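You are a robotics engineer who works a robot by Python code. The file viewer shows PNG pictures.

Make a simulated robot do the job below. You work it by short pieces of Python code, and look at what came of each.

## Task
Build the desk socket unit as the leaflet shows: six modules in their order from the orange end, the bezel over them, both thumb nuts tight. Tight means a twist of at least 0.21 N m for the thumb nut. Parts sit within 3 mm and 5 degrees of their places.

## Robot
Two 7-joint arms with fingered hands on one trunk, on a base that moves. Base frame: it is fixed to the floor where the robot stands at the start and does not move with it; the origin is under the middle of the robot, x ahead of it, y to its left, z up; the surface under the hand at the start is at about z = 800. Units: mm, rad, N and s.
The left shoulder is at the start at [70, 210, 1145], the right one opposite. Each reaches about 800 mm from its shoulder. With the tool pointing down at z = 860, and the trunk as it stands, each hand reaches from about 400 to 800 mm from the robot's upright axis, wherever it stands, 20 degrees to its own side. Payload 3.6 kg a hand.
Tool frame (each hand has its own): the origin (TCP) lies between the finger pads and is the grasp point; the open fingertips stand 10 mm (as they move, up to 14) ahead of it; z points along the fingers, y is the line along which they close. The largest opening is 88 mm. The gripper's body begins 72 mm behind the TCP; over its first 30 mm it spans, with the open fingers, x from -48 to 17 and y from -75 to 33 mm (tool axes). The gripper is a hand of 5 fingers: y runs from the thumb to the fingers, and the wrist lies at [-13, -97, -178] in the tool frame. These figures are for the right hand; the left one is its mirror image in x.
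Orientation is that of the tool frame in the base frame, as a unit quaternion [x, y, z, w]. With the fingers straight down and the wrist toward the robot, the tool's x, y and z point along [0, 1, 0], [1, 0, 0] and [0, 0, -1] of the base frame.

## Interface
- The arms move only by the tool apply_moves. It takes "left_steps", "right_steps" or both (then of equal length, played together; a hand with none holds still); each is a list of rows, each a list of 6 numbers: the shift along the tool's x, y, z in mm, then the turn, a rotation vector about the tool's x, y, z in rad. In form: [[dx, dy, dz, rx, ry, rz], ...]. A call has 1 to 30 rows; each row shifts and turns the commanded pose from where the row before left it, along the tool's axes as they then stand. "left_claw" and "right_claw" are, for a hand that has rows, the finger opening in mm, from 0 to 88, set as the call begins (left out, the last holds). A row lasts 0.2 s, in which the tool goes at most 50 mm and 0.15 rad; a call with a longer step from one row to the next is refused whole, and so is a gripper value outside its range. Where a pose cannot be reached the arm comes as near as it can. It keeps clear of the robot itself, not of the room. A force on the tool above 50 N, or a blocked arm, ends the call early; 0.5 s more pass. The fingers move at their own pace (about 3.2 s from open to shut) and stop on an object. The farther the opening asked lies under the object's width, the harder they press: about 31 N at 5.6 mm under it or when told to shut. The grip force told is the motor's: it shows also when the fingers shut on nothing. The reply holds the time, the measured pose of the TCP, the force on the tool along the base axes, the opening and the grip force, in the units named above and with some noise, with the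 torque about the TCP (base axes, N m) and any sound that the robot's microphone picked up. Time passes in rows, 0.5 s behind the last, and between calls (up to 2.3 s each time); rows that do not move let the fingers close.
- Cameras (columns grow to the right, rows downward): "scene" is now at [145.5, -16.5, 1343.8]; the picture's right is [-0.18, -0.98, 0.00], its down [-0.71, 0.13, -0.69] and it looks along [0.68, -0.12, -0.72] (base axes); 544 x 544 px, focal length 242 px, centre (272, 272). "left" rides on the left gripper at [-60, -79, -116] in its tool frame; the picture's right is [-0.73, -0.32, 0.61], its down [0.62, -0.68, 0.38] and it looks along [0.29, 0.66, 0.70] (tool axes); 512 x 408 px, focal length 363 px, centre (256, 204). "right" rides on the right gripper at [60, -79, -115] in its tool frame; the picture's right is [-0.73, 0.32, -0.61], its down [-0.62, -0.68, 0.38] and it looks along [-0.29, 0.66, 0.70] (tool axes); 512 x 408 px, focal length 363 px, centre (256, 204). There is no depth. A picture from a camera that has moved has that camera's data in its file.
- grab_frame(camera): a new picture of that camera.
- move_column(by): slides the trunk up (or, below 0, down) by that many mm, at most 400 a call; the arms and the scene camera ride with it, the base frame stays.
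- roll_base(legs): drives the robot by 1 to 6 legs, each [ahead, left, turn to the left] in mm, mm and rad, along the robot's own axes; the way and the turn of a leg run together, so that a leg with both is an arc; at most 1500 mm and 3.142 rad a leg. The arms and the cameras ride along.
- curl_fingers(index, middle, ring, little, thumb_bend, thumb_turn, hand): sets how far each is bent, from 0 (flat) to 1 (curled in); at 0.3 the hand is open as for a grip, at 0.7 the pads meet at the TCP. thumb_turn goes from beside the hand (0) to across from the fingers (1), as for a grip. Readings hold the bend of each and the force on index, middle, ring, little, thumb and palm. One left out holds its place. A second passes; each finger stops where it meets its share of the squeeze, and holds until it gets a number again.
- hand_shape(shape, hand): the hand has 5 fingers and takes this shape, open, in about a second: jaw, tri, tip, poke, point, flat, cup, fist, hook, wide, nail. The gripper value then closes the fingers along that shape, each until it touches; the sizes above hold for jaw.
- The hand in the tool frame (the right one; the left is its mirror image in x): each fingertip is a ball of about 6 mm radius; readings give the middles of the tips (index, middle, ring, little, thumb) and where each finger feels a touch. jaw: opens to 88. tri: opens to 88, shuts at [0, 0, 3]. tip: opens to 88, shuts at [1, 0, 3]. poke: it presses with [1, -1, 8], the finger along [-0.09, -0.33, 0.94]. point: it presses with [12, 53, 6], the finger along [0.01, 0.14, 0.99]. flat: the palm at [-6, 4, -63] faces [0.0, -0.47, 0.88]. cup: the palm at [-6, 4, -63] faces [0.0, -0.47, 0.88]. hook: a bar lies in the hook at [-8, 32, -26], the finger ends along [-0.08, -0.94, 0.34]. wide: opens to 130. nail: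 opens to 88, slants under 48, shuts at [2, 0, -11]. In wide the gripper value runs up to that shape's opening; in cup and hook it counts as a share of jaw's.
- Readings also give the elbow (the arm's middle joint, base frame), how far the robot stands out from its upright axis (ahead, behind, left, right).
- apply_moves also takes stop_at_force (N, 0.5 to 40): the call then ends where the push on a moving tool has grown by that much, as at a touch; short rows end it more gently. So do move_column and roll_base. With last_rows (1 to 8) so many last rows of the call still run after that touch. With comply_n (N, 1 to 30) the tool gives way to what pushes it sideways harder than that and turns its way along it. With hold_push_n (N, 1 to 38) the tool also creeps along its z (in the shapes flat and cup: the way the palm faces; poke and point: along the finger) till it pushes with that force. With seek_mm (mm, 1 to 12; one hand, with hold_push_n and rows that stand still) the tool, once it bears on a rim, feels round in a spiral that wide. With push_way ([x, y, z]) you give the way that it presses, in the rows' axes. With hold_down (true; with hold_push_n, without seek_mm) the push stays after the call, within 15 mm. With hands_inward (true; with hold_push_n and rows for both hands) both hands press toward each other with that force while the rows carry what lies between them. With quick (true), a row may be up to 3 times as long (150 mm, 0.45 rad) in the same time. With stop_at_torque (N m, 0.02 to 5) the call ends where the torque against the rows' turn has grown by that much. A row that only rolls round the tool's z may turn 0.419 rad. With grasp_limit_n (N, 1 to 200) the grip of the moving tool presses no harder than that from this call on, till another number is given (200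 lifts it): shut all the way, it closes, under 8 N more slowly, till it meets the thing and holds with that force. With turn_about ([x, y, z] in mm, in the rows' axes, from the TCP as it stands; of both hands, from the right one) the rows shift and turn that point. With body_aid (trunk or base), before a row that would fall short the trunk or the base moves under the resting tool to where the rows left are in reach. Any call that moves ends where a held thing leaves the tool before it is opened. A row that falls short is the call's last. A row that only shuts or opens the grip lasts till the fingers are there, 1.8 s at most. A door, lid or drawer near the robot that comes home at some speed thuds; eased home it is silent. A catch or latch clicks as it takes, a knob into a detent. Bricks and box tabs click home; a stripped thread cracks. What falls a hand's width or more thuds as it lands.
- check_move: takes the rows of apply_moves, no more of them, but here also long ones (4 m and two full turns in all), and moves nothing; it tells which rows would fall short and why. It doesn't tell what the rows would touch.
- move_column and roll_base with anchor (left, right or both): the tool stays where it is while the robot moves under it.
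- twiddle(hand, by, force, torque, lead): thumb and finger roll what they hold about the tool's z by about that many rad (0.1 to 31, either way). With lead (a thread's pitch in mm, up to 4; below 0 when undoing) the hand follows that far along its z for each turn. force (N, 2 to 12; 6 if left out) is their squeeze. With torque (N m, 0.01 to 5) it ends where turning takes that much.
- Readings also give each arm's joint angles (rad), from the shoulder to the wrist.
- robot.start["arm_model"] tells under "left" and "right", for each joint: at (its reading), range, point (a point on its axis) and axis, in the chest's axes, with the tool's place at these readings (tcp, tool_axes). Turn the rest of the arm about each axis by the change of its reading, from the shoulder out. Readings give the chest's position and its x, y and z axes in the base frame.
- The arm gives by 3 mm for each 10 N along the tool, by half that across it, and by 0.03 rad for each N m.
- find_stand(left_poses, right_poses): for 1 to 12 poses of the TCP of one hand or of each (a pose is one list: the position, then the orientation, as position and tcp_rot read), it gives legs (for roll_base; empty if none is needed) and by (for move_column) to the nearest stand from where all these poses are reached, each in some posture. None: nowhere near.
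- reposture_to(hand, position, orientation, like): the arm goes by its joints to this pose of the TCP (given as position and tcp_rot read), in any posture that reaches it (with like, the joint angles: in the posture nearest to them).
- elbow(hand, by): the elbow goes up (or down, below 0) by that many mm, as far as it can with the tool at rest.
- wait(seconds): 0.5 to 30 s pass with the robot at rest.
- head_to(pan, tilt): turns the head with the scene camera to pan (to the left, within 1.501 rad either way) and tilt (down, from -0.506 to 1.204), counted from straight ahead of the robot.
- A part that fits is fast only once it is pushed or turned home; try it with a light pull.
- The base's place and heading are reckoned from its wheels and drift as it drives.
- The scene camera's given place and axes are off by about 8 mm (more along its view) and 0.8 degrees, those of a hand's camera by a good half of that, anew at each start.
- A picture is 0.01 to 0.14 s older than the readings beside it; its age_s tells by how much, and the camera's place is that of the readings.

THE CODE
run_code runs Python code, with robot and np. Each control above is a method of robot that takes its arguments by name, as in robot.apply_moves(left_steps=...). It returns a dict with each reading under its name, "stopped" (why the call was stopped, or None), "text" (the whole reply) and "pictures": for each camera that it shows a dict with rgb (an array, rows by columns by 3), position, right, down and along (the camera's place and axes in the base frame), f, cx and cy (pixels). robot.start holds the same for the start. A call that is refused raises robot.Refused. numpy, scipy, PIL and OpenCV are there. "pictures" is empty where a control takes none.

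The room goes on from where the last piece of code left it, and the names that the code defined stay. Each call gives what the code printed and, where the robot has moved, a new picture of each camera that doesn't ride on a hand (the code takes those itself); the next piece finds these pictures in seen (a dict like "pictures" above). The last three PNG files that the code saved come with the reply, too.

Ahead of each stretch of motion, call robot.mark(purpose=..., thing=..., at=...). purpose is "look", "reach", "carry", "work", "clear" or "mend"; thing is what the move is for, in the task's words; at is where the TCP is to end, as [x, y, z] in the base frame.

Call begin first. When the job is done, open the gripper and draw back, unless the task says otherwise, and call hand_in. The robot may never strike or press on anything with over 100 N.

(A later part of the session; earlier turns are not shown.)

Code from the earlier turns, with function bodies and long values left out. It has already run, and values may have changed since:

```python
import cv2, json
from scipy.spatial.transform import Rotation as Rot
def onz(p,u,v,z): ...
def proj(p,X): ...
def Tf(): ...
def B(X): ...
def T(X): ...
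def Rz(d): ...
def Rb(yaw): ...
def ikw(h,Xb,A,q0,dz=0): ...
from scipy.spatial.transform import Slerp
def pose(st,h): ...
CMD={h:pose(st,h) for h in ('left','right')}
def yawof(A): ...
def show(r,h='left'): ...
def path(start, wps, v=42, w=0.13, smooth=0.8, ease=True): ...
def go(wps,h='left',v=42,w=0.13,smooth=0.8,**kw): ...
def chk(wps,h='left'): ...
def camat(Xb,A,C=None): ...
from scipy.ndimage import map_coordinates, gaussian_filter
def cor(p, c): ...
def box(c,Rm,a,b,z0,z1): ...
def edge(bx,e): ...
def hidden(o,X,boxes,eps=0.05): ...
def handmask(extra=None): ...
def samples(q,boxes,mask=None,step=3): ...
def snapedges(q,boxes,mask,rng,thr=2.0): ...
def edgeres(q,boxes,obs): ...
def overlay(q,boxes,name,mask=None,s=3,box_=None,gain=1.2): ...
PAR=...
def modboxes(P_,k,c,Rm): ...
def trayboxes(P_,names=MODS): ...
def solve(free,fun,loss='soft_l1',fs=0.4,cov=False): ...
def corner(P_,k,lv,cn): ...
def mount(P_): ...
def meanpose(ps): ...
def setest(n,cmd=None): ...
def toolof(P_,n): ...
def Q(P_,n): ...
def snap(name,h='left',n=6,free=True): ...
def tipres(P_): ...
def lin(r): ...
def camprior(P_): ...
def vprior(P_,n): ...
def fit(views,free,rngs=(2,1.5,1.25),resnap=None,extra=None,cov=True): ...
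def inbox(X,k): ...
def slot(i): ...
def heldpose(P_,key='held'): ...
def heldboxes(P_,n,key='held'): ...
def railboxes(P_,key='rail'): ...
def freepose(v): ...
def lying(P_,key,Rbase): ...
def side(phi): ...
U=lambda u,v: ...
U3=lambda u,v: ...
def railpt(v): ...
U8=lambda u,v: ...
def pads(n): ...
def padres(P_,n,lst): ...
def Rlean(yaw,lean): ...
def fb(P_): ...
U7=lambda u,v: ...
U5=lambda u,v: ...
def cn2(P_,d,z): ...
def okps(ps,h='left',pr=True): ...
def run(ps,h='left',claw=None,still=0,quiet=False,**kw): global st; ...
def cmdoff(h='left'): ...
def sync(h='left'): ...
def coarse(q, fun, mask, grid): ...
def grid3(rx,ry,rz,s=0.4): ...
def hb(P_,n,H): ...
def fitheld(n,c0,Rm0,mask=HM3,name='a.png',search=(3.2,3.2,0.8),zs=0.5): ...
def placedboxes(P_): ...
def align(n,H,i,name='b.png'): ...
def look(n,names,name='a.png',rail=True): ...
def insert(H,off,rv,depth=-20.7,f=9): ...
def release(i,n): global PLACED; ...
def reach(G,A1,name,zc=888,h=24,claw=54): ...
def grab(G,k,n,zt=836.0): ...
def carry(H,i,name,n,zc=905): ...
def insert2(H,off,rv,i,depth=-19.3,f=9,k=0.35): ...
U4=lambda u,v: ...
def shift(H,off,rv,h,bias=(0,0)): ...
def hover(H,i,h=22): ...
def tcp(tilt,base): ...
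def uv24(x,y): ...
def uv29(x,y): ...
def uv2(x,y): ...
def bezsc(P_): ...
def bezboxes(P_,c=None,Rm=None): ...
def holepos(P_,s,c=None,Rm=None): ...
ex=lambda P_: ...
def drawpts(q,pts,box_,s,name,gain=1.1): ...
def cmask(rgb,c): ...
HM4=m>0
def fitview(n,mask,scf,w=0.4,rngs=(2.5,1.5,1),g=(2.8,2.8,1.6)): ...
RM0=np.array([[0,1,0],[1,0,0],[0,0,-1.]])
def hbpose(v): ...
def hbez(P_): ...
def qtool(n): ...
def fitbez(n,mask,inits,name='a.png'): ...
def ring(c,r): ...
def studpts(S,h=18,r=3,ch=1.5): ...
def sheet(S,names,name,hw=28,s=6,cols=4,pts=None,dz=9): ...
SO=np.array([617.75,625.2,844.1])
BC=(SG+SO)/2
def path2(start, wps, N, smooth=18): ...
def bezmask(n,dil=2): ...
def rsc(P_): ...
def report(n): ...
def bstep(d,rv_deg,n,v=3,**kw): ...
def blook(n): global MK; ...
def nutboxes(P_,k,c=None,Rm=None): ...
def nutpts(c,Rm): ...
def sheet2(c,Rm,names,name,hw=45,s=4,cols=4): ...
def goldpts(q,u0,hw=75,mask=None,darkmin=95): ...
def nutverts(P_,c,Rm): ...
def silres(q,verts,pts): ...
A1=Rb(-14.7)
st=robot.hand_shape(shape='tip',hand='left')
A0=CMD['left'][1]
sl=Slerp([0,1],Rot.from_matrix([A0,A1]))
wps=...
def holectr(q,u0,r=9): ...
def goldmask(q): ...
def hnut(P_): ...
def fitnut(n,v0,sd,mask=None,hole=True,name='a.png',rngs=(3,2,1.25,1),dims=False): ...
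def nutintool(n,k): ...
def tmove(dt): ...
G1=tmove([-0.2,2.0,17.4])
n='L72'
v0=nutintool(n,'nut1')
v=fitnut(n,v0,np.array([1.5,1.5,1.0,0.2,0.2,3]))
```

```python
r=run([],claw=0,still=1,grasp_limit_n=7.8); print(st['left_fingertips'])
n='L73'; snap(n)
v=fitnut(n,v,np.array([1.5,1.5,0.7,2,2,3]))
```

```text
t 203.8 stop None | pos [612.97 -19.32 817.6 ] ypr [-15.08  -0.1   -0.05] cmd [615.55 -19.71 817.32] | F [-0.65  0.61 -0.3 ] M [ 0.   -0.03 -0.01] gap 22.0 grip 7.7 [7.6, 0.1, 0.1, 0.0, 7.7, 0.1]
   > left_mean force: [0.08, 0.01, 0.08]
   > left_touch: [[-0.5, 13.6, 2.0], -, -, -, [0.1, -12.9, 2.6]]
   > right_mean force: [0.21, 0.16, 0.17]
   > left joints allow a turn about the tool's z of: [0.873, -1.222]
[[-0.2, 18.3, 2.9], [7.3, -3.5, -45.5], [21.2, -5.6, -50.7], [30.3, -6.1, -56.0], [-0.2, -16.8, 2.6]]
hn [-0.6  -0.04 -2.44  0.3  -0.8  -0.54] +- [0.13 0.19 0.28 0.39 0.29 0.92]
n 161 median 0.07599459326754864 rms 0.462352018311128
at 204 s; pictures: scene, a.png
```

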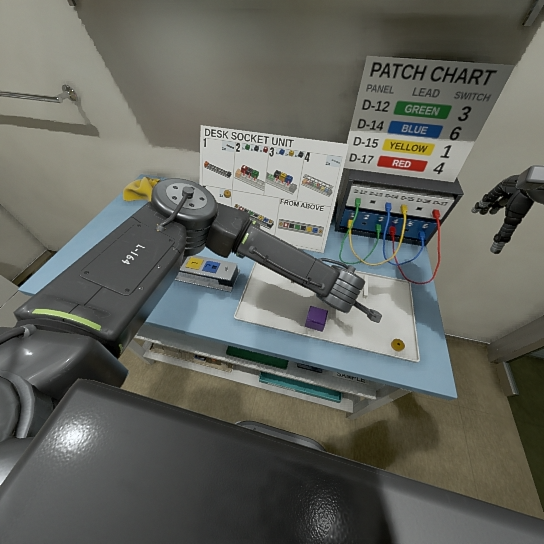

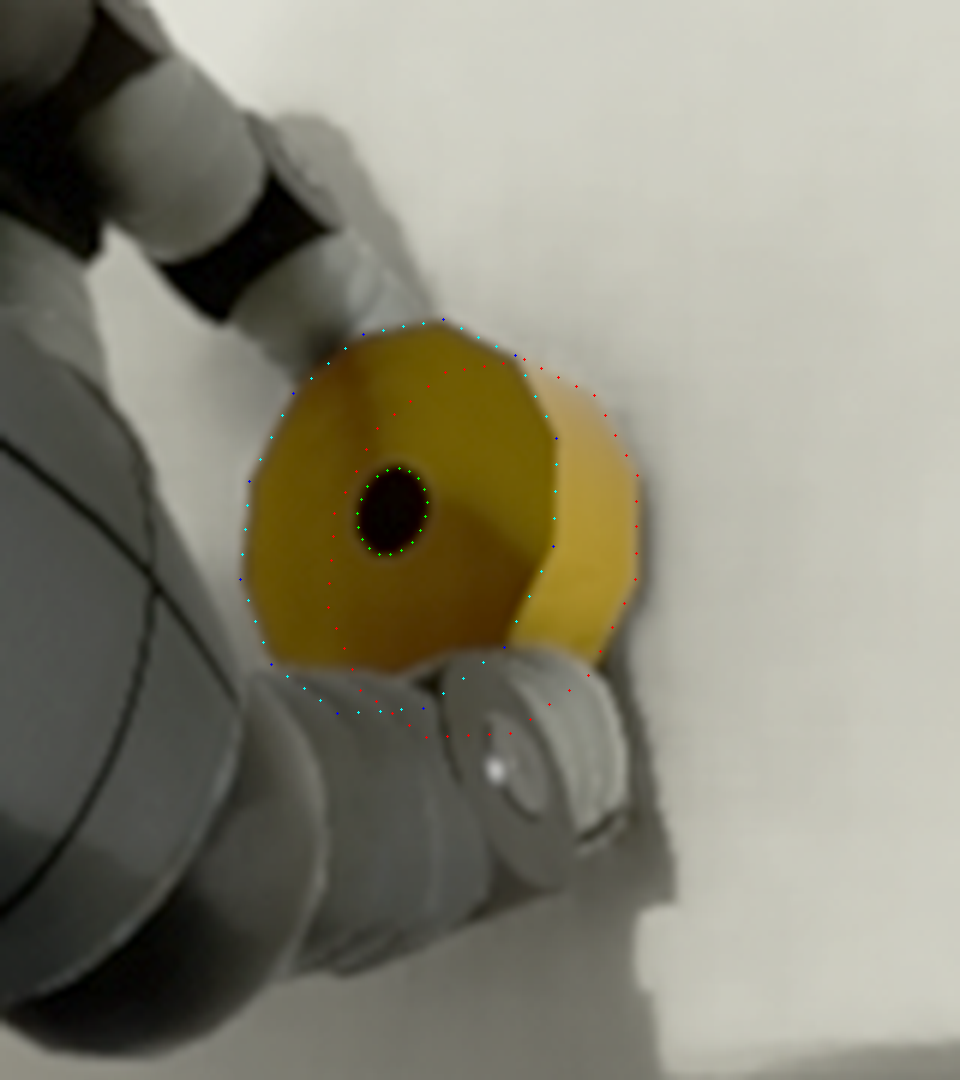

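```python
cur=T(CMD['left'][0]); A0=CMD['left'][1]; A2=Rb(30); sl=Slerp([0,1],Rot.from_matrix([A0,A2]))
ST=SO+[0,0,17]
robot.mark(purpose="carry",thing="first thumb nut",at=list(B(ST+[0,0,6])))
wps=[(cur+[0,0,36],A0),(cur+[0,50,76],sl(0.04).as_matrix()),(ST+[0,-45,52],sl(0.96).as_matrix()),(ST+[0,0,47],A2),(ST+[0,0,38],A2)]
r=run(path2(CMD['left'],wps,22)); print(st['left_fingertips'],st['left_joint angles'])
n='L74'; snap(n)
v=fitnut(n,v,np.array([1,1,0.7,3,5,3]))
X,A=toolof(PAR,n); print(X,yawof(Tf()@A))
PAR['bez']=np.r_[BC+[0,0,4.5],0.01]
drawpts(Q(PAR,n),studpts(SO+[0,0,4.5],12.5,2.95,1)+[(np.concatenate([np.linspace(*edge(b,e),20) for b in bezboxes(PAR).values() for e in b['edges'] if e%2]),(0,255,255))],(100,100,512,408),3.5,'b.png')
```

```text
t 209.6 stop None | pos [619.23 625.73 899.9 ] ypr [29.66 -0.01  0.16] cmd [617.75 625.2  899.1 ] | F [-0.54  0.02 -0.3 ] M [-0.02 -0.02  0.05] gap 22.0 grip 7.7 [7.6, 0.0, 0.0, 0.0, 7.6, 0.0]
   > left_touch: [[0.6, 14.0, 2.7], -, -, -, [0.5, -12.9, 3.7]]
   > left joints allow a turn about the tool's z of: [1.571, -1.222]
[[-0.2, 18.3, 2.9], [6.5, -1.3, -49.0], [20.8, -4.5, -55.1], [30.6, -5.3, -60.4], [-0.2, -16.8, 2.6]] [1.703, 1.555, -1.929, 1.607, 1.103, -0.836, 0.801]
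hn [-0.05  0.71 -1.25 -0.28 -0.33 -0.53] +- [0.14 0.21 0.31 0.36 0.34 0.89]
n 160 median 0.13973184088775015 rms 1.1954848759351147
[619.36 625.95 899.9 ] [29.72 -0.01  0.06]
at 210 s; pictures: scene, a.png, b.png
```

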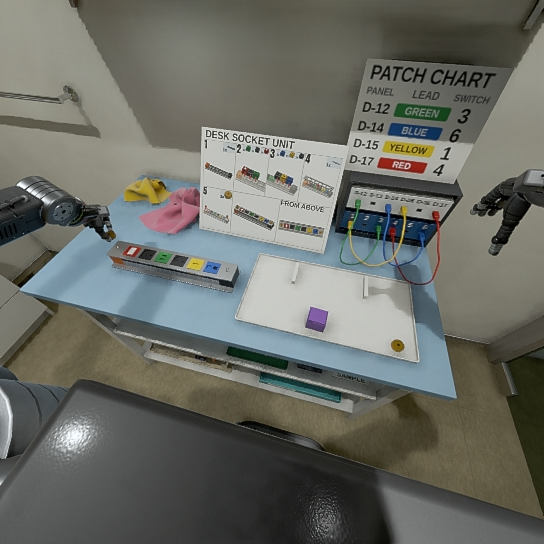

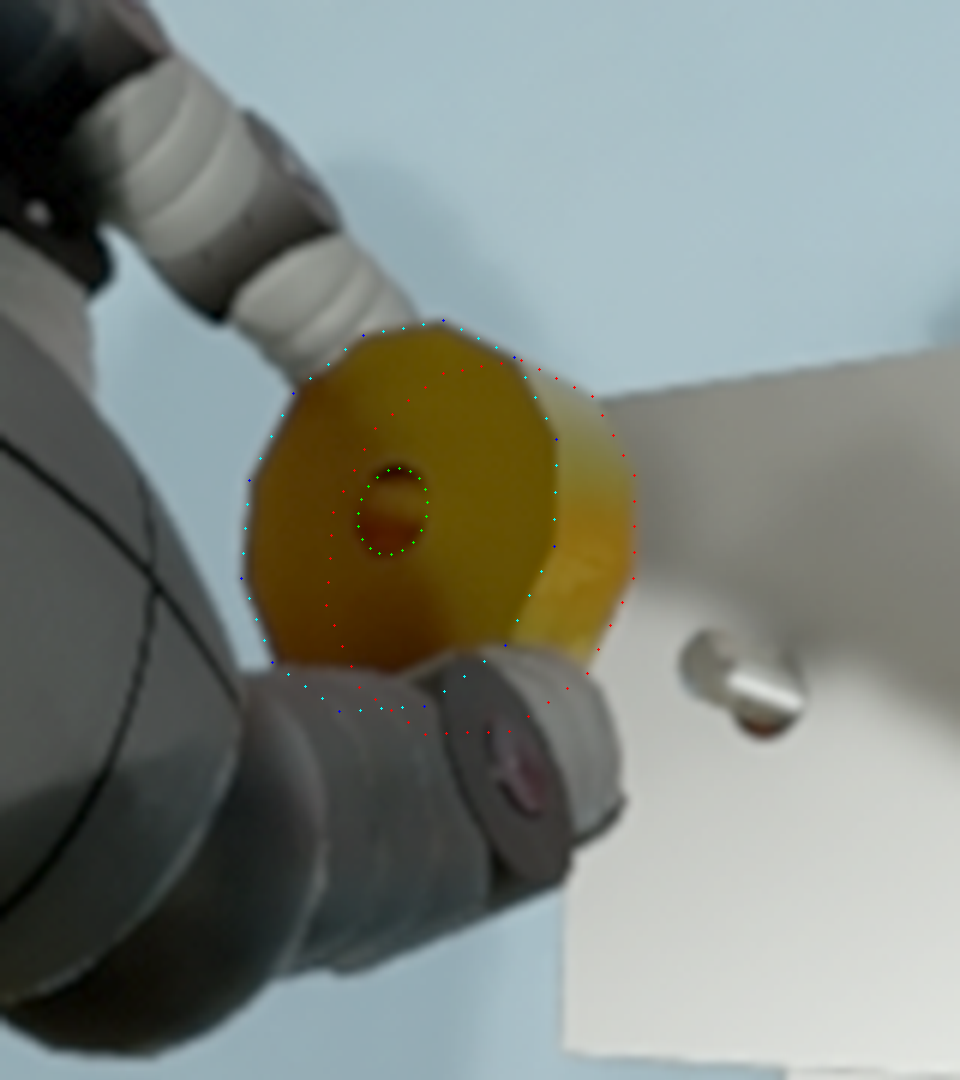

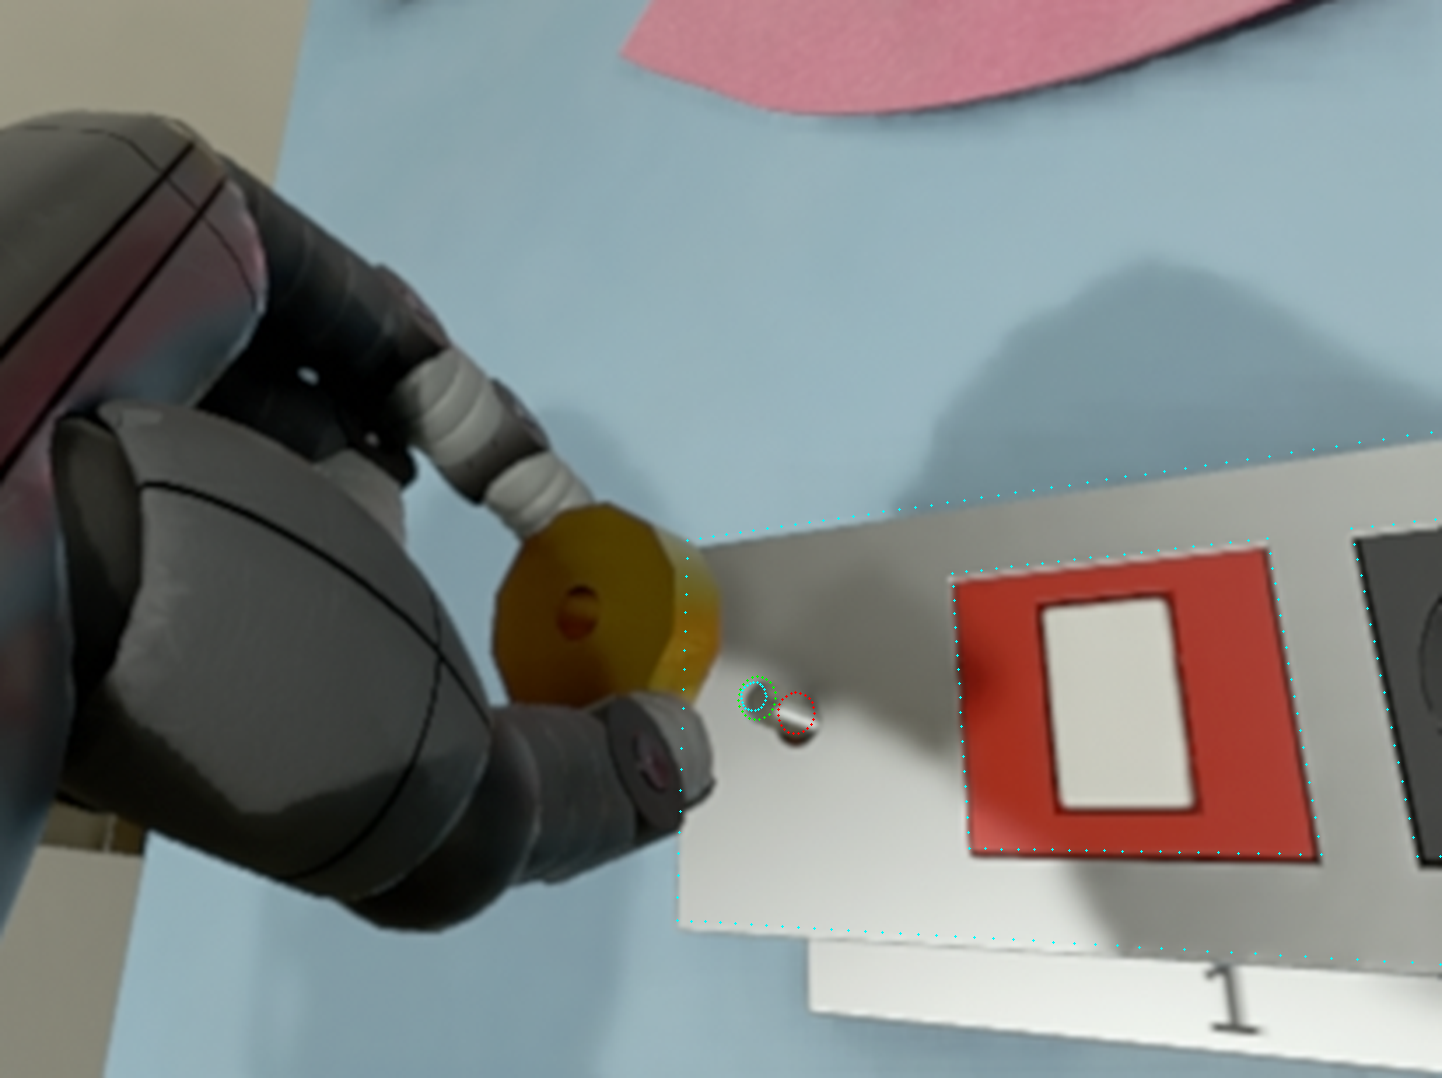

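```python
m=np.zeros((408,512),np.uint8)
cv2.fillPoly(m,[(np.array([(0,115),(200,125),(400,265),(520,385),(600,495),(700,535),(730,630),(720,790),(660,860),(520,895),(420,935),(250,865),(130,820),(0,950),(-350,1080),(-350,200)])/3.5+100).astype(np.int32)],1)
HM5=(cv2.dilate(m,np.ones((7,7),np.uint8))>0)|(HM4&(np.arange(512)[None]<130))
def bsc(P_):
    o=bezboxes(P_)
    for k in o:
        if k.startswith('bez'): o[k]['edges']=[e for e in o[k]['edges'] if e in (7,3,1,4,0,2)]
    return o
X,A=fitview('L74',HM5,bsc,w=0.6,rngs=(2,1.5,1)); print(X,yawof(Tf()@A))
q=Q(PAR,'L74'); S1=onz(q,200+708/6,190+665/6,861.1); print('stud top',S1)
drawpts(q,studpts(S1-[0,0,12.5],12.5,2.95,1),(300,280,350,330),14,'a.png')
overlay(q,bsc(PAR),'b.png',HM5,4,(250,190,512,408))
NC=np.array([-0.3,0.35,8.3]); print('nut base - stud top',X+A@NC-S1)
```

```text
dL74 [ 1.01 -0.3   0.43  3.22 -0.69  0.62] +- [0.13 0.11 0.13 2.19 2.19 0.85]
n 387 median 0.32248997962984965 rms 0.4616004230238465
[620.37 625.65 900.33] [29.76 -0.13  0.2 ]
stud top [617.95 623.79 861.1 ]
nut base - stud top [ 2.88  1.81 30.93]
at 210 s; pictures: a.png, b.png
```

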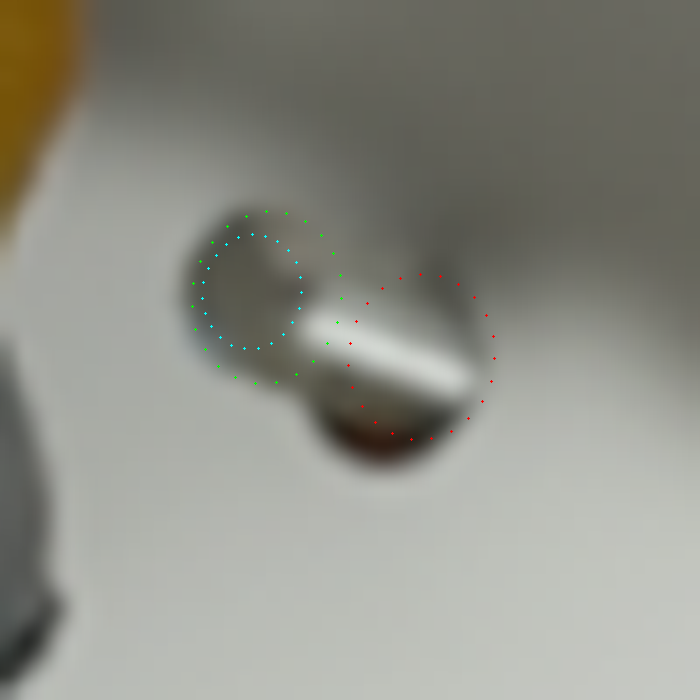

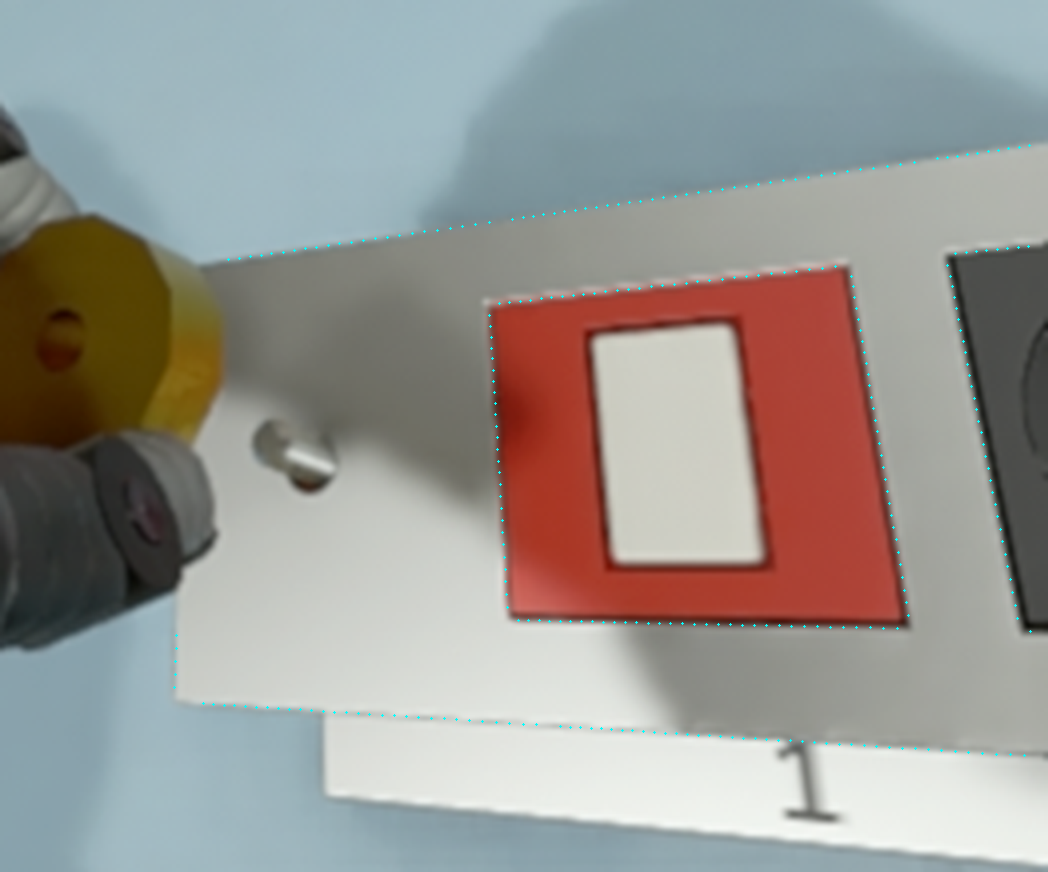

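```python
S1=onz(q,200+708/6,190+665/6,860.0); print(S1)
def nlook(n,S,refit=True):
    snap(n); X0,_=toolof(PAR,n); X,A=fitview(n,HM5,bsc,w=0.6,rngs=(2,1.5,1)); 
    d=X+A@NC-S; print('tool',X,'(read',X0,')',yawof(Tf()@A),'nut base - stud top',d)
    if refit:
        v=fitnut(n,PAR['hn'],np.array([1,1,0.7,3,5,5]),hole=False); c,Rm=hbpose(v); print('refit nut base - stud top',X+A@(c-Rm[:,2]*10.1)-S,'axis',A@Rm[:,2])
    overlay(Q(PAR,n),bsc(PAR),'b.png',HM5,3,(150,100,512,408)); return d
d=X+A@NC-S1; cur=T(CMD['left'][0]); print(d)
r=go([(cur-d*[1,1,0]+[0,0,-14],A2),(cur-d+[0,0,2.5],A2)],v=12,smooth=0.5)
d=nlook('L75',S1)
```

```text
[618.18 624.41 860.  ]
[ 2.64  1.19 32.03]
t 210.8 stop None | pos [614.85 621.68 871.7 ] ypr [29.66 -0.09  0.07] cmd [615.11 624.01 869.57] | F [1.06 0.6  3.1 ] M [ 0.06 -0.07  0.02] gap 22.0 grip 7.8 [8.6, 0.0, 0.0, 0.0, 7.5, 0.0]
   > left_touch: [[0.4, 15.9, 3.7], -, -, -, [0.2, -12.3, 1.9]]
   > left joints allow a turn about the tool's z of: [0.349, -1.571]
dL75 [ 1.21 -0.13  0.93  3.    0.85 -1.09] +- [0.07 0.06 0.13 2.13 2.17 0.99]
n 429 median 0.4172945099742813 rms 0.622309247722492
tool [616.69 622.65 872.1 ] (read [615.48 622.78 871.17] ) [29.65 -0.13  0.18] nut base - stud top [-1.04 -1.82  3.8 ]
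hn [ 0.09  1.56 -1.09 -1.85  3.22 -1.04] +- [0.14 0.21 0.31 0.41 0.43 0.95]
n 154 median 0.13081739381634794 rms 0.4492970227777044
refit nut base - stud top [-0.18 -0.23  3.12] axis [-0.   -0.07  1.  ]
at 211 s; pictures: scene, a.png, b.png
```

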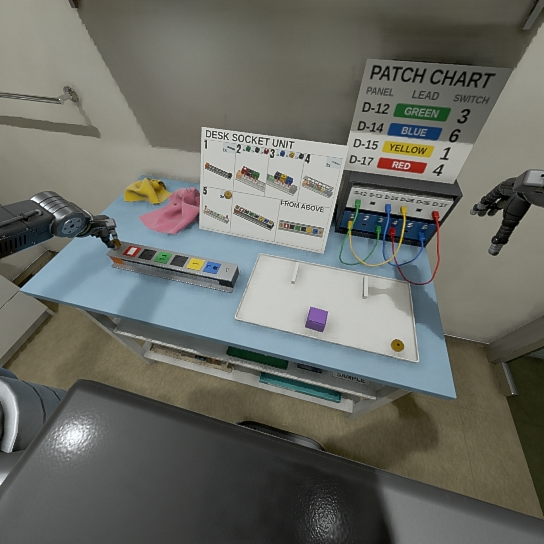

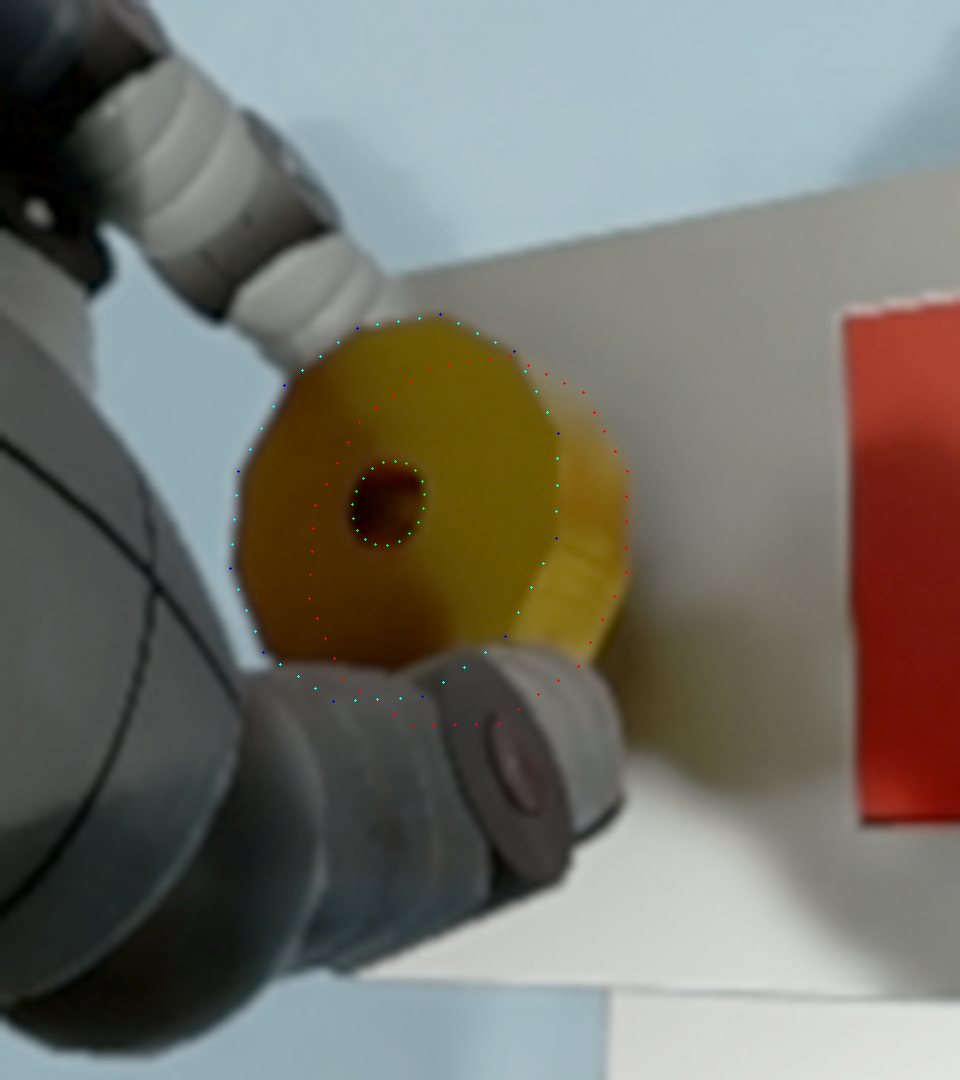

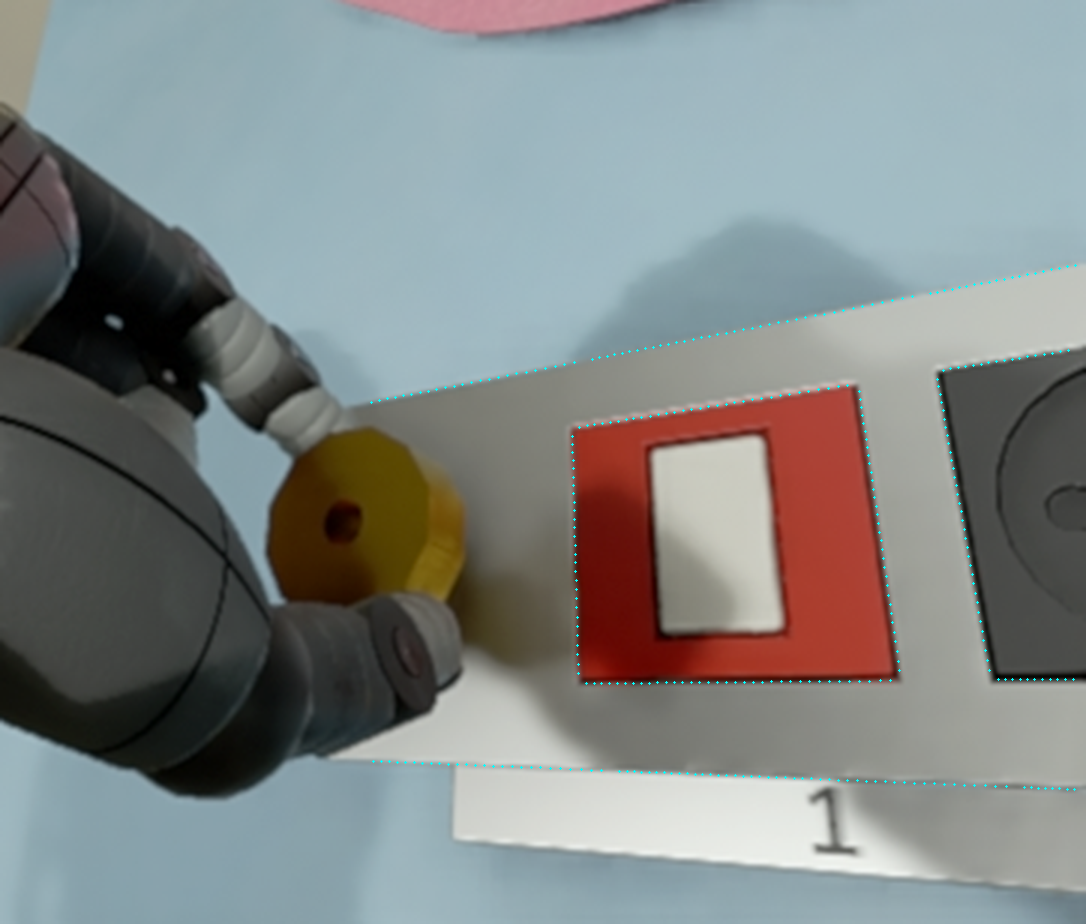

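```python
cur=T(CMD['left'][0])
r=run([(B(cur+[0.6,0.9,0]),A2)],still=2)
d=nlook('L76',S1)
```

```text
t 211.4 stop None | pos [615.65 622.4  871.9 ] ypr [29.66  0.    0.  ] cmd [615.71 624.91 869.57] | F [-0.5  -1.56  2.8 ] M [0.03 0.02 0.02] gap 22.0 grip 7.8 [7.2, 0.0, 0.0, 0.0, 8.5, 0.0]
   > left_mean force: [-0.99, -1.07, 3.2]
   > left_touch: [[-0.2, 13.7, 2.9], -, -, -, [0.8, -12.8, 2.8]]
   > right_mean force: [0.01, 0.38, -0.22]
   > left joints allow a turn about the tool's z of: [0.349, -1.571]
dL76 [ 1.36  0.03  0.94  3.14  0.54 -1.27] +- [0.07 0.06 0.13 2.09 2.13 0.89]
n 432 median 0.4152625730645559 rms 0.5993770963576538
tool [617.23 623.44 872.18] (read [615.87 623.41 871.24] ) [29.66 -0.09  0.14] nut base - stud top [-0.5  -1.03  3.88]
hn [-0.05  1.14 -1.34 -1.09  1.94 -0.9 ] +- [0.14 0.24 0.34 0.42 0.41 0.97]
n 154 median 0.08654511161760978 rms 0.501594698089631
refit nut base - stud top [ 0.06 -0.03  3.43] axis [ 0.   -0.04  1.  ]
at 211 s; pictures: scene, a.png, b.png
```

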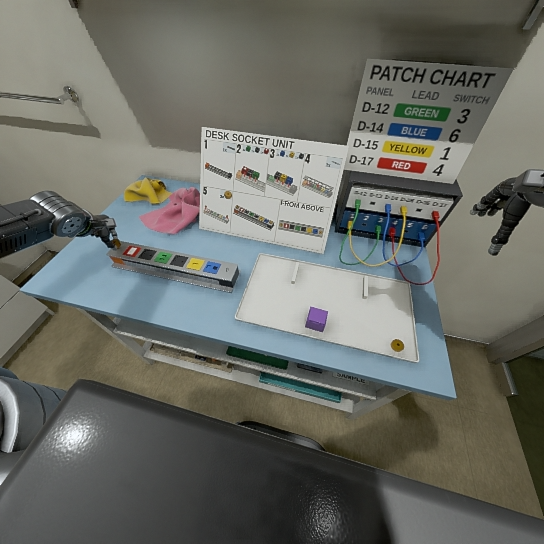

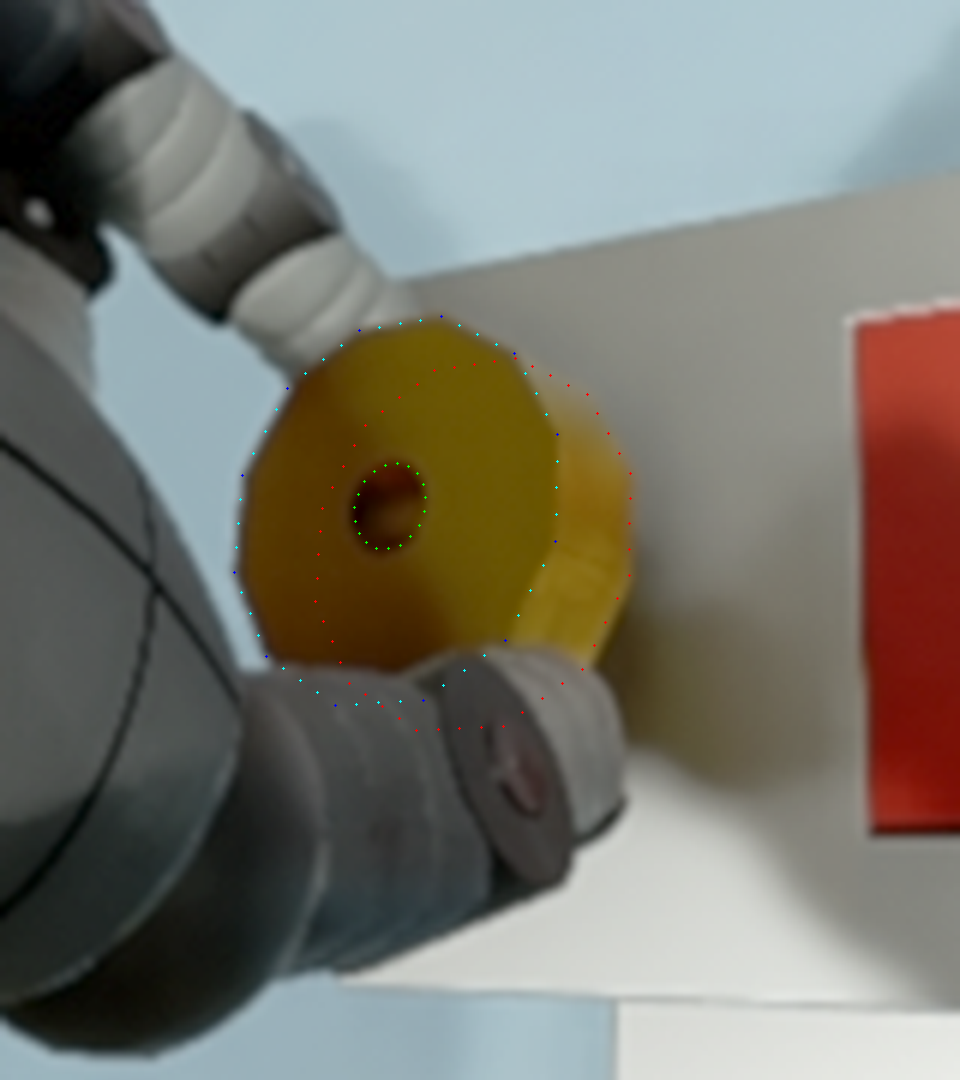

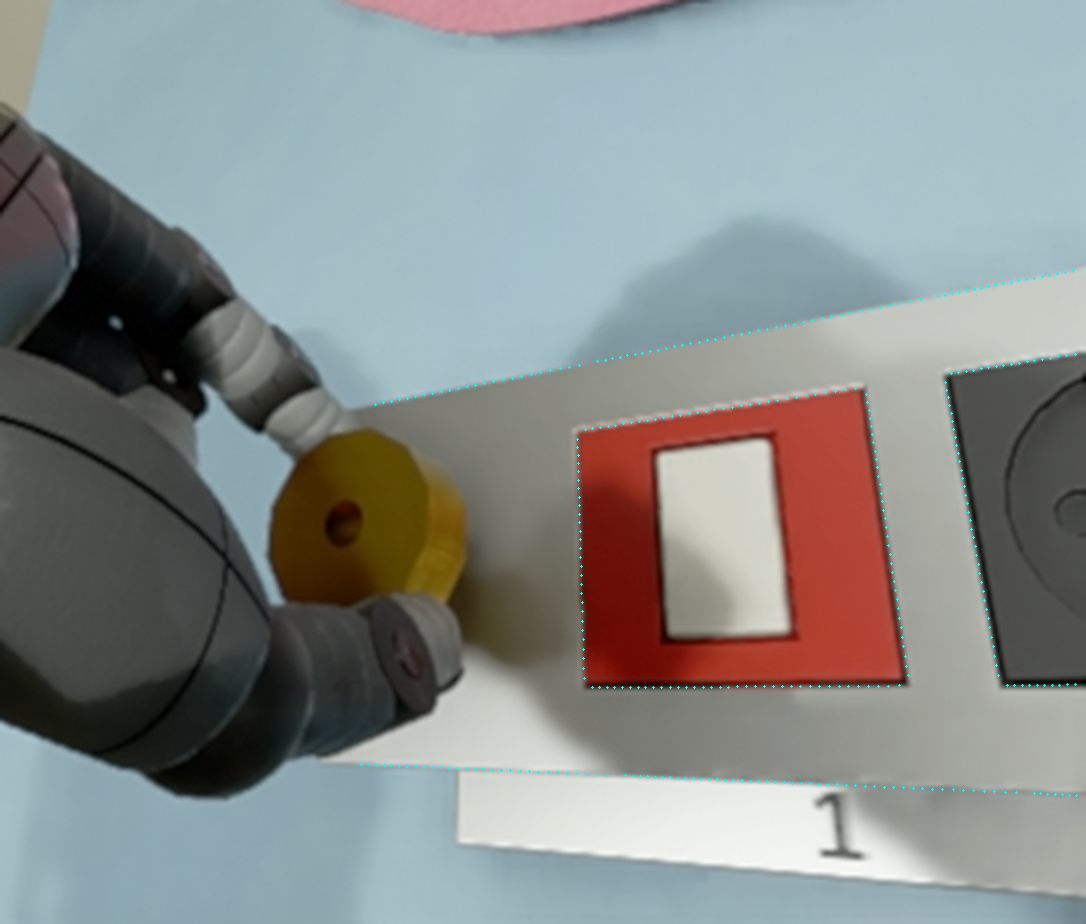

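```python
cur=T(CMD['left'][0])
for y1 in (0,-15,-30,-45,-60,-90):
    ps=[(B(cur),Rb(y)) for y in np.arange(25,y1-1,-5)]; print(y1,end=' '); okps(ps)
q=np.array(st['left_joint angles']); print(q,st['left_elbow'])
for y in range(30,-91,-15):
    q,e=ikw('left',B(cur),Rb(y),q); print(y,q,round(e,3))
```

```text
0 6 every row is in reach
-15 9 every row is in reach
-30 12 every row is in reach
-45 15 every row is in reach
-60 18 every row is in reach
-90 24 left hand would fall short: row 20, 21, 22, 23, 24 (row 20: joint 5, 6 at its end (1 is at the shoulder); short by 3.0 mm and 0.087 rad; no clear posture reaches the last pose from here; it does with the base 71.0 mm ahead and 71.0 to the left; it does with the tool turned by [0.489, -0.175, 0.0] rad about the base axes; with body_aid the robot looks for a place from which the rows are in reach)
[ 1.64  1.54 -1.96  1.59  1.06 -0.75  0.87] [427.7, 452.7, 1143.9]
30 [ 1.65  1.52 -1.99  1.58  1.06 -0.74  0.88] 0.001
15 [ 1.66  1.54 -1.99  1.51  1.35 -0.62  0.39] 0.002
0 [ 1.64  1.52 -1.98  1.4   1.76 -0.59 -0.21] 0.003
-15 [ 1.6   1.48 -1.96  1.26  2.14 -0.69 -0.76] 0.003
-30 [ 1.62  1.4  -2.03  1.09  2.41 -0.87 -1.19] 0.005
-45 [ 1.72  1.25 -2.29  0.87  2.71 -1.07 -1.58] 0.013
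-60 [ 1.58  1.1  -2.3   0.58  2.86 -1.35 -1.87] 0.064
-75 [ 1.64  1.07 -2.4   0.61  2.86 -1.41 -2.07] 19.658
-90 [ 1.74  1.05 -2.57  0.71  2.85 -1.41 -2.26] 41.695
at 211 s; pictures: scene
```

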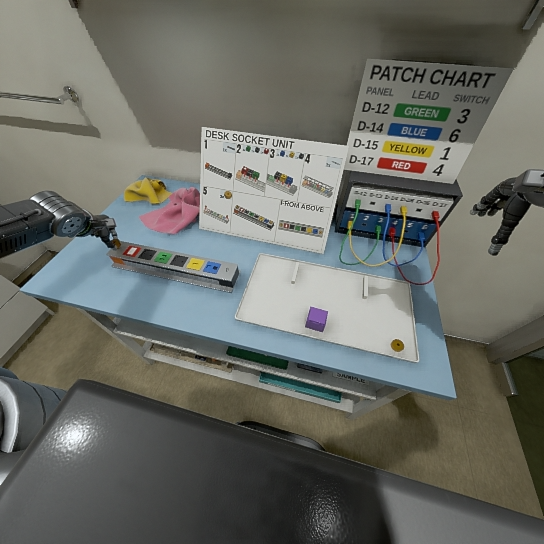

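```python
robot.mark(purpose="work",thing="first thumb nut",at=list(B(np.array([616.5,624.5,860.5]))))
st=robot.twiddle(hand='left',by=3.14,force=6,torque=0.1,lead=1.0); show(st); print(st['left_fingertips'],cmdoff())
n='L77'; snap(n); X,A=fitview(n,HM5,bsc,w=0.6,rngs=(2,1.5,1)); print(X,yawof(Tf()@A))
drawpts(Q(PAR,n),nutpts(np.array([618.2,624.3,873.5]),Rz(0)),(200,190,360,370),6,'a.png',1.4)
```

```text
t 222.2 stop None | pos [616.19 624.73 869.7 ] ypr [29.66  0.07  0.09] cmd [615.71 624.91 869.57] | F [-1.58 -0.04 -0.1 ] M [-0.03  0.02 -0.01] gap 30.5 grip 0.1 [0.0, 0.0, 0.0, 0.0, 0.5, 0.0]
   > left_touch: [-, -, -, -, [-0.1, -13.3, 4.6]]
   > fingers rolled: 3.107
   > strokes: 5
[[-1.9, 21.8, 2.8], [7.5, -2.8, -42.8], [20.8, -4.5, -48.8], [31.0, -5.1, -54.8], [1.9, -18.7, 1.6]] (array([ 1.06, -0.03,  0.23]), array([0.26, 0.13, 0.55]))
dL77 [ 1.32 -0.14  0.67  1.89  0.3  -1.34] +- [0.07 0.06 0.13 2.   2.15 0.91]
n 438 median 0.4403816079207489 rms 0.6282974908058614
[617.38 624.91 870.25] [29.65 -0.01  0.13]
at 222 s; pictures: scene, a.png
```

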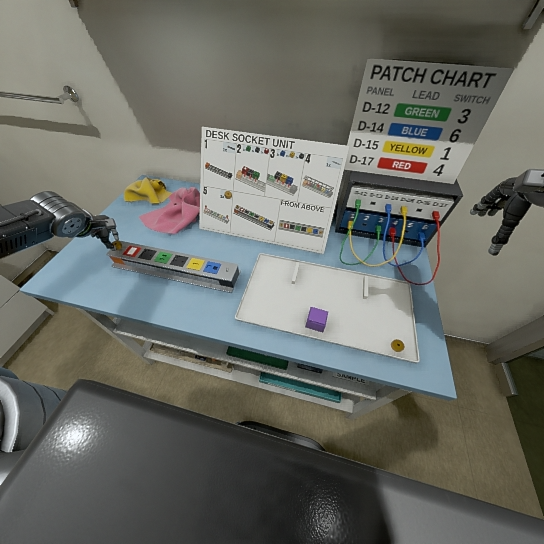

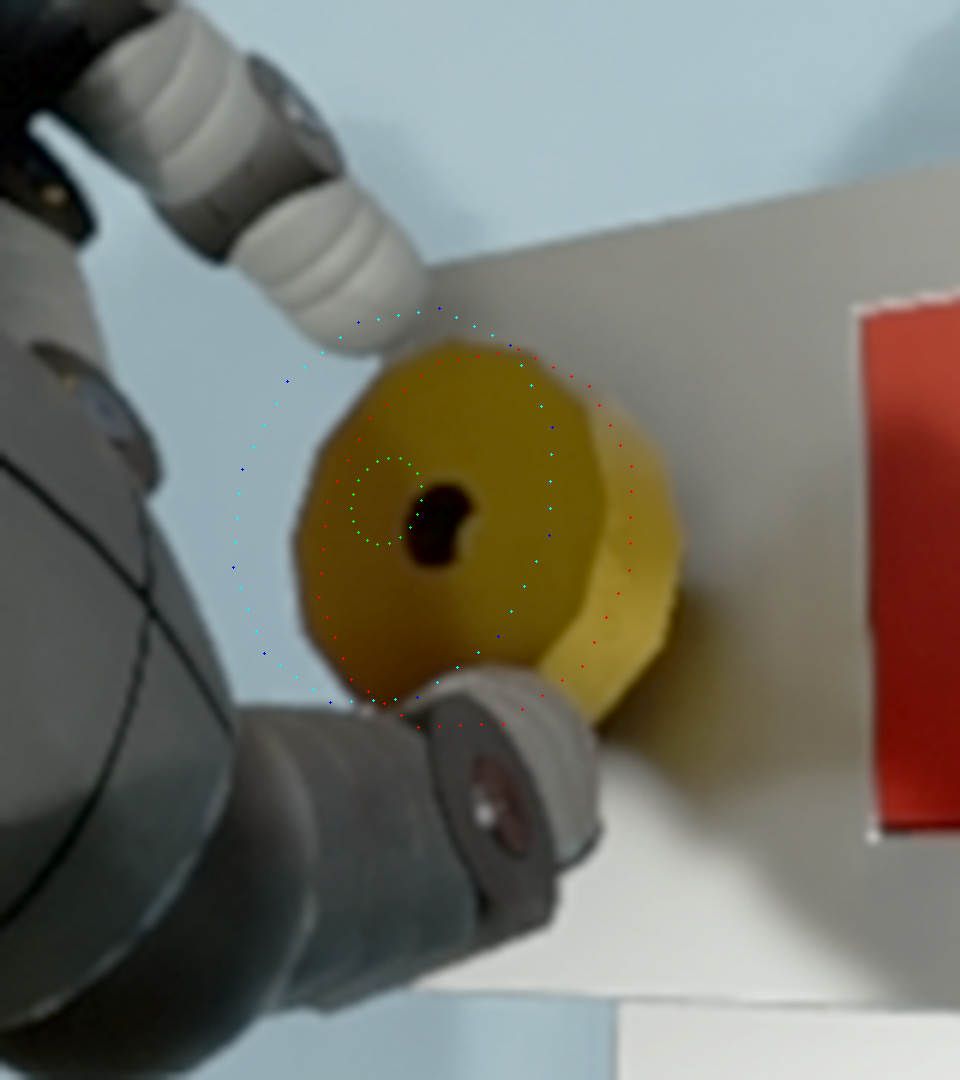

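```python
def nutworld(n,S,name='a.png',z0=None,hole=None):
    X,A=toolof(PAR,n); q=Q(PAR,n); best=None; M=goldmask(q)
    zs=np.arange(858,876,0.5); sc=[]
    img=255*(q['rgb']/255.)**0.8; gm=np.sqrt((cv2.Sobel(img,cv2.CV_64F,1,0)**2+cv2.Sobel(img,cv2.CV_64F,0,1)**2).sum(-1))/8
    for z in zs:
        for a in range(0,30,3):
            u=proj(q,nutpts(np.r_[S[:2],z],Rz(a))[1][0])-.5; m=map_coordinates(gm,[u[:,1],u[:,0]],order=1); sc.append((np.mean(m/(m+6)),z,a))
    _,z,a=max(sc); PAR['nw']=np.r_[S[:2],z,a]; v0=nutintool(n,'nw')
    v=fitnut(n,v0,np.array([0.6,0.6,2,2,2,6]),hole=False,name=name,rngs=(3,2,1.25,1)); c,Rm=hbpose(v); Rw=A@Rm
    print('nut top',X+A@c,'axis',Rw[:,2],'flat yaw',np.degrees(np.arctan2(Rw[1,0],Rw[0,0]))%30,'| in tool',c); return X+A@c,c
w,c=nutworld('L77',S1)
```

```text
hn [-0.83  0.28  3.36  0.45 -0.46 14.28] +- [0.15 0.22 0.35 0.38 0.38 0.96]
n 158 median 0.07271172518243432 rms 0.5418840073340004
nut top [618.03 624.33 866.88] axis [0.01 0.01 1.  ] flat yaw 15.375912379838644 | in tool [-0.83  0.28  3.36]
at 222 s; pictures: a.png
```

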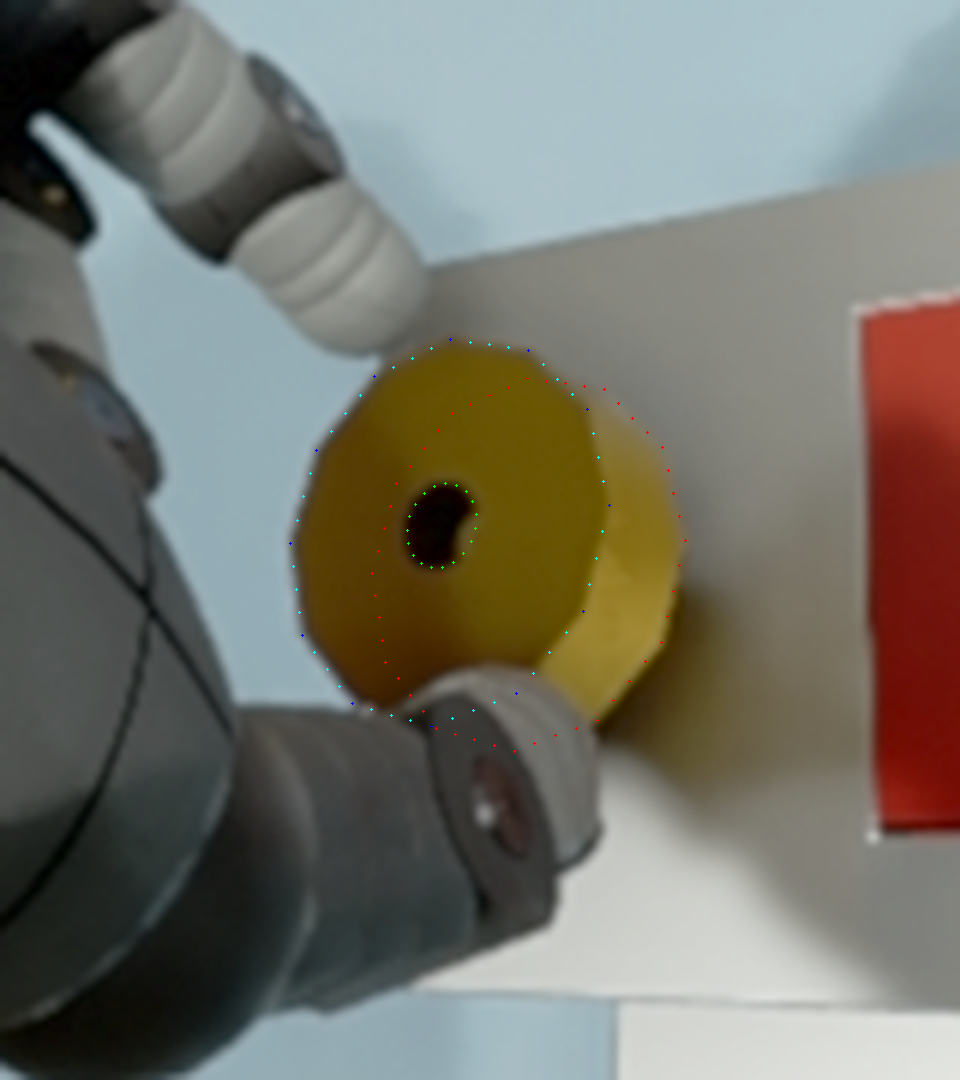

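```python
sync(); tg=tmove([-0.5,-0.3,5.5])
r=go([(tg,A2)],v=4)
st=robot.twiddle(hand='left',by=6.28,force=6,torque=0.1,lead=1.0); show(st); print(st['left_fingertips'],cmdoff())
n='L78'; snap(n,free=False); X,A=fitview(n,HM5,bsc,w=0.6,rngs=(2,1.5,1)); print(X,yawof(Tf()@A))
w,c=nutworld(n,S1)
```

```text
t 223.3 stop None | pos [615.78 623.51 863.2 ] ypr [29.66 -0.01  0.16] cmd [616.76 624.29 864.3 ] | F [ 0.36 -0.4   0.8 ] M [0.01 0.01 0.  ] gap 29.9 grip 0.1 [0.1, 0.0, 0.1, 0.1, 0.1, 0.0]
   > left joints allow a turn about the tool's z of: [0.349, -1.571]
t 250.0 stop None | pos [616.48 623.34 863.1 ] ypr [29.66 -0.01  0.16] cmd [616.76 624.29 864.3 ] | F [-0.01 -0.85  0.  ] M [ 0.02 -0.02 -0.01] gap 30.7 grip 0.0 [0.1, 0.1, 0.1, 0.1, 0.1, 0.0]
   > left_mean force: [1.41, -0.03, -0.16]
   > right_mean force: [-0.14, -0.17, -0.09]
   > fingers rolled: 6.283
   > strokes: 12
[[0.6, 23.1, 3.9], [6.7, -3.0, -41.0], [21.3, -5.0, -48.6], [30.5, -6.1, -54.1], [1.1, -22.0, 2.6]] (array([ 0.13,  0.15, -1.14]), array([0.25, 0.22, 0.57]))
dL78 [ 0.82 -0.09  0.47 -1.15  0.7  -2.63] +- [0.05 0.04 0.12 1.94 2.13 0.98]
n 440 median 0.45866295975803195 rms 0.6168473375943175
[617.35 623.51 863.55] [29.51  0.07  0.07]
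hn [ 0.48  1.38 -1.49  0.37 -0.07  6.98] +- [0.12 0.15 0.25 0.29 0.31 0.82]
n 179 median 0.0636851323959295 rms 0.6511649594394903
nut top [618.32 624.61 865.05] axis [0.01 0.   1.  ] flat yaw 22.528570202388188 | in tool [ 0.48  1.38 -1.49]
at 250 s; pictures: scene, a.png
```

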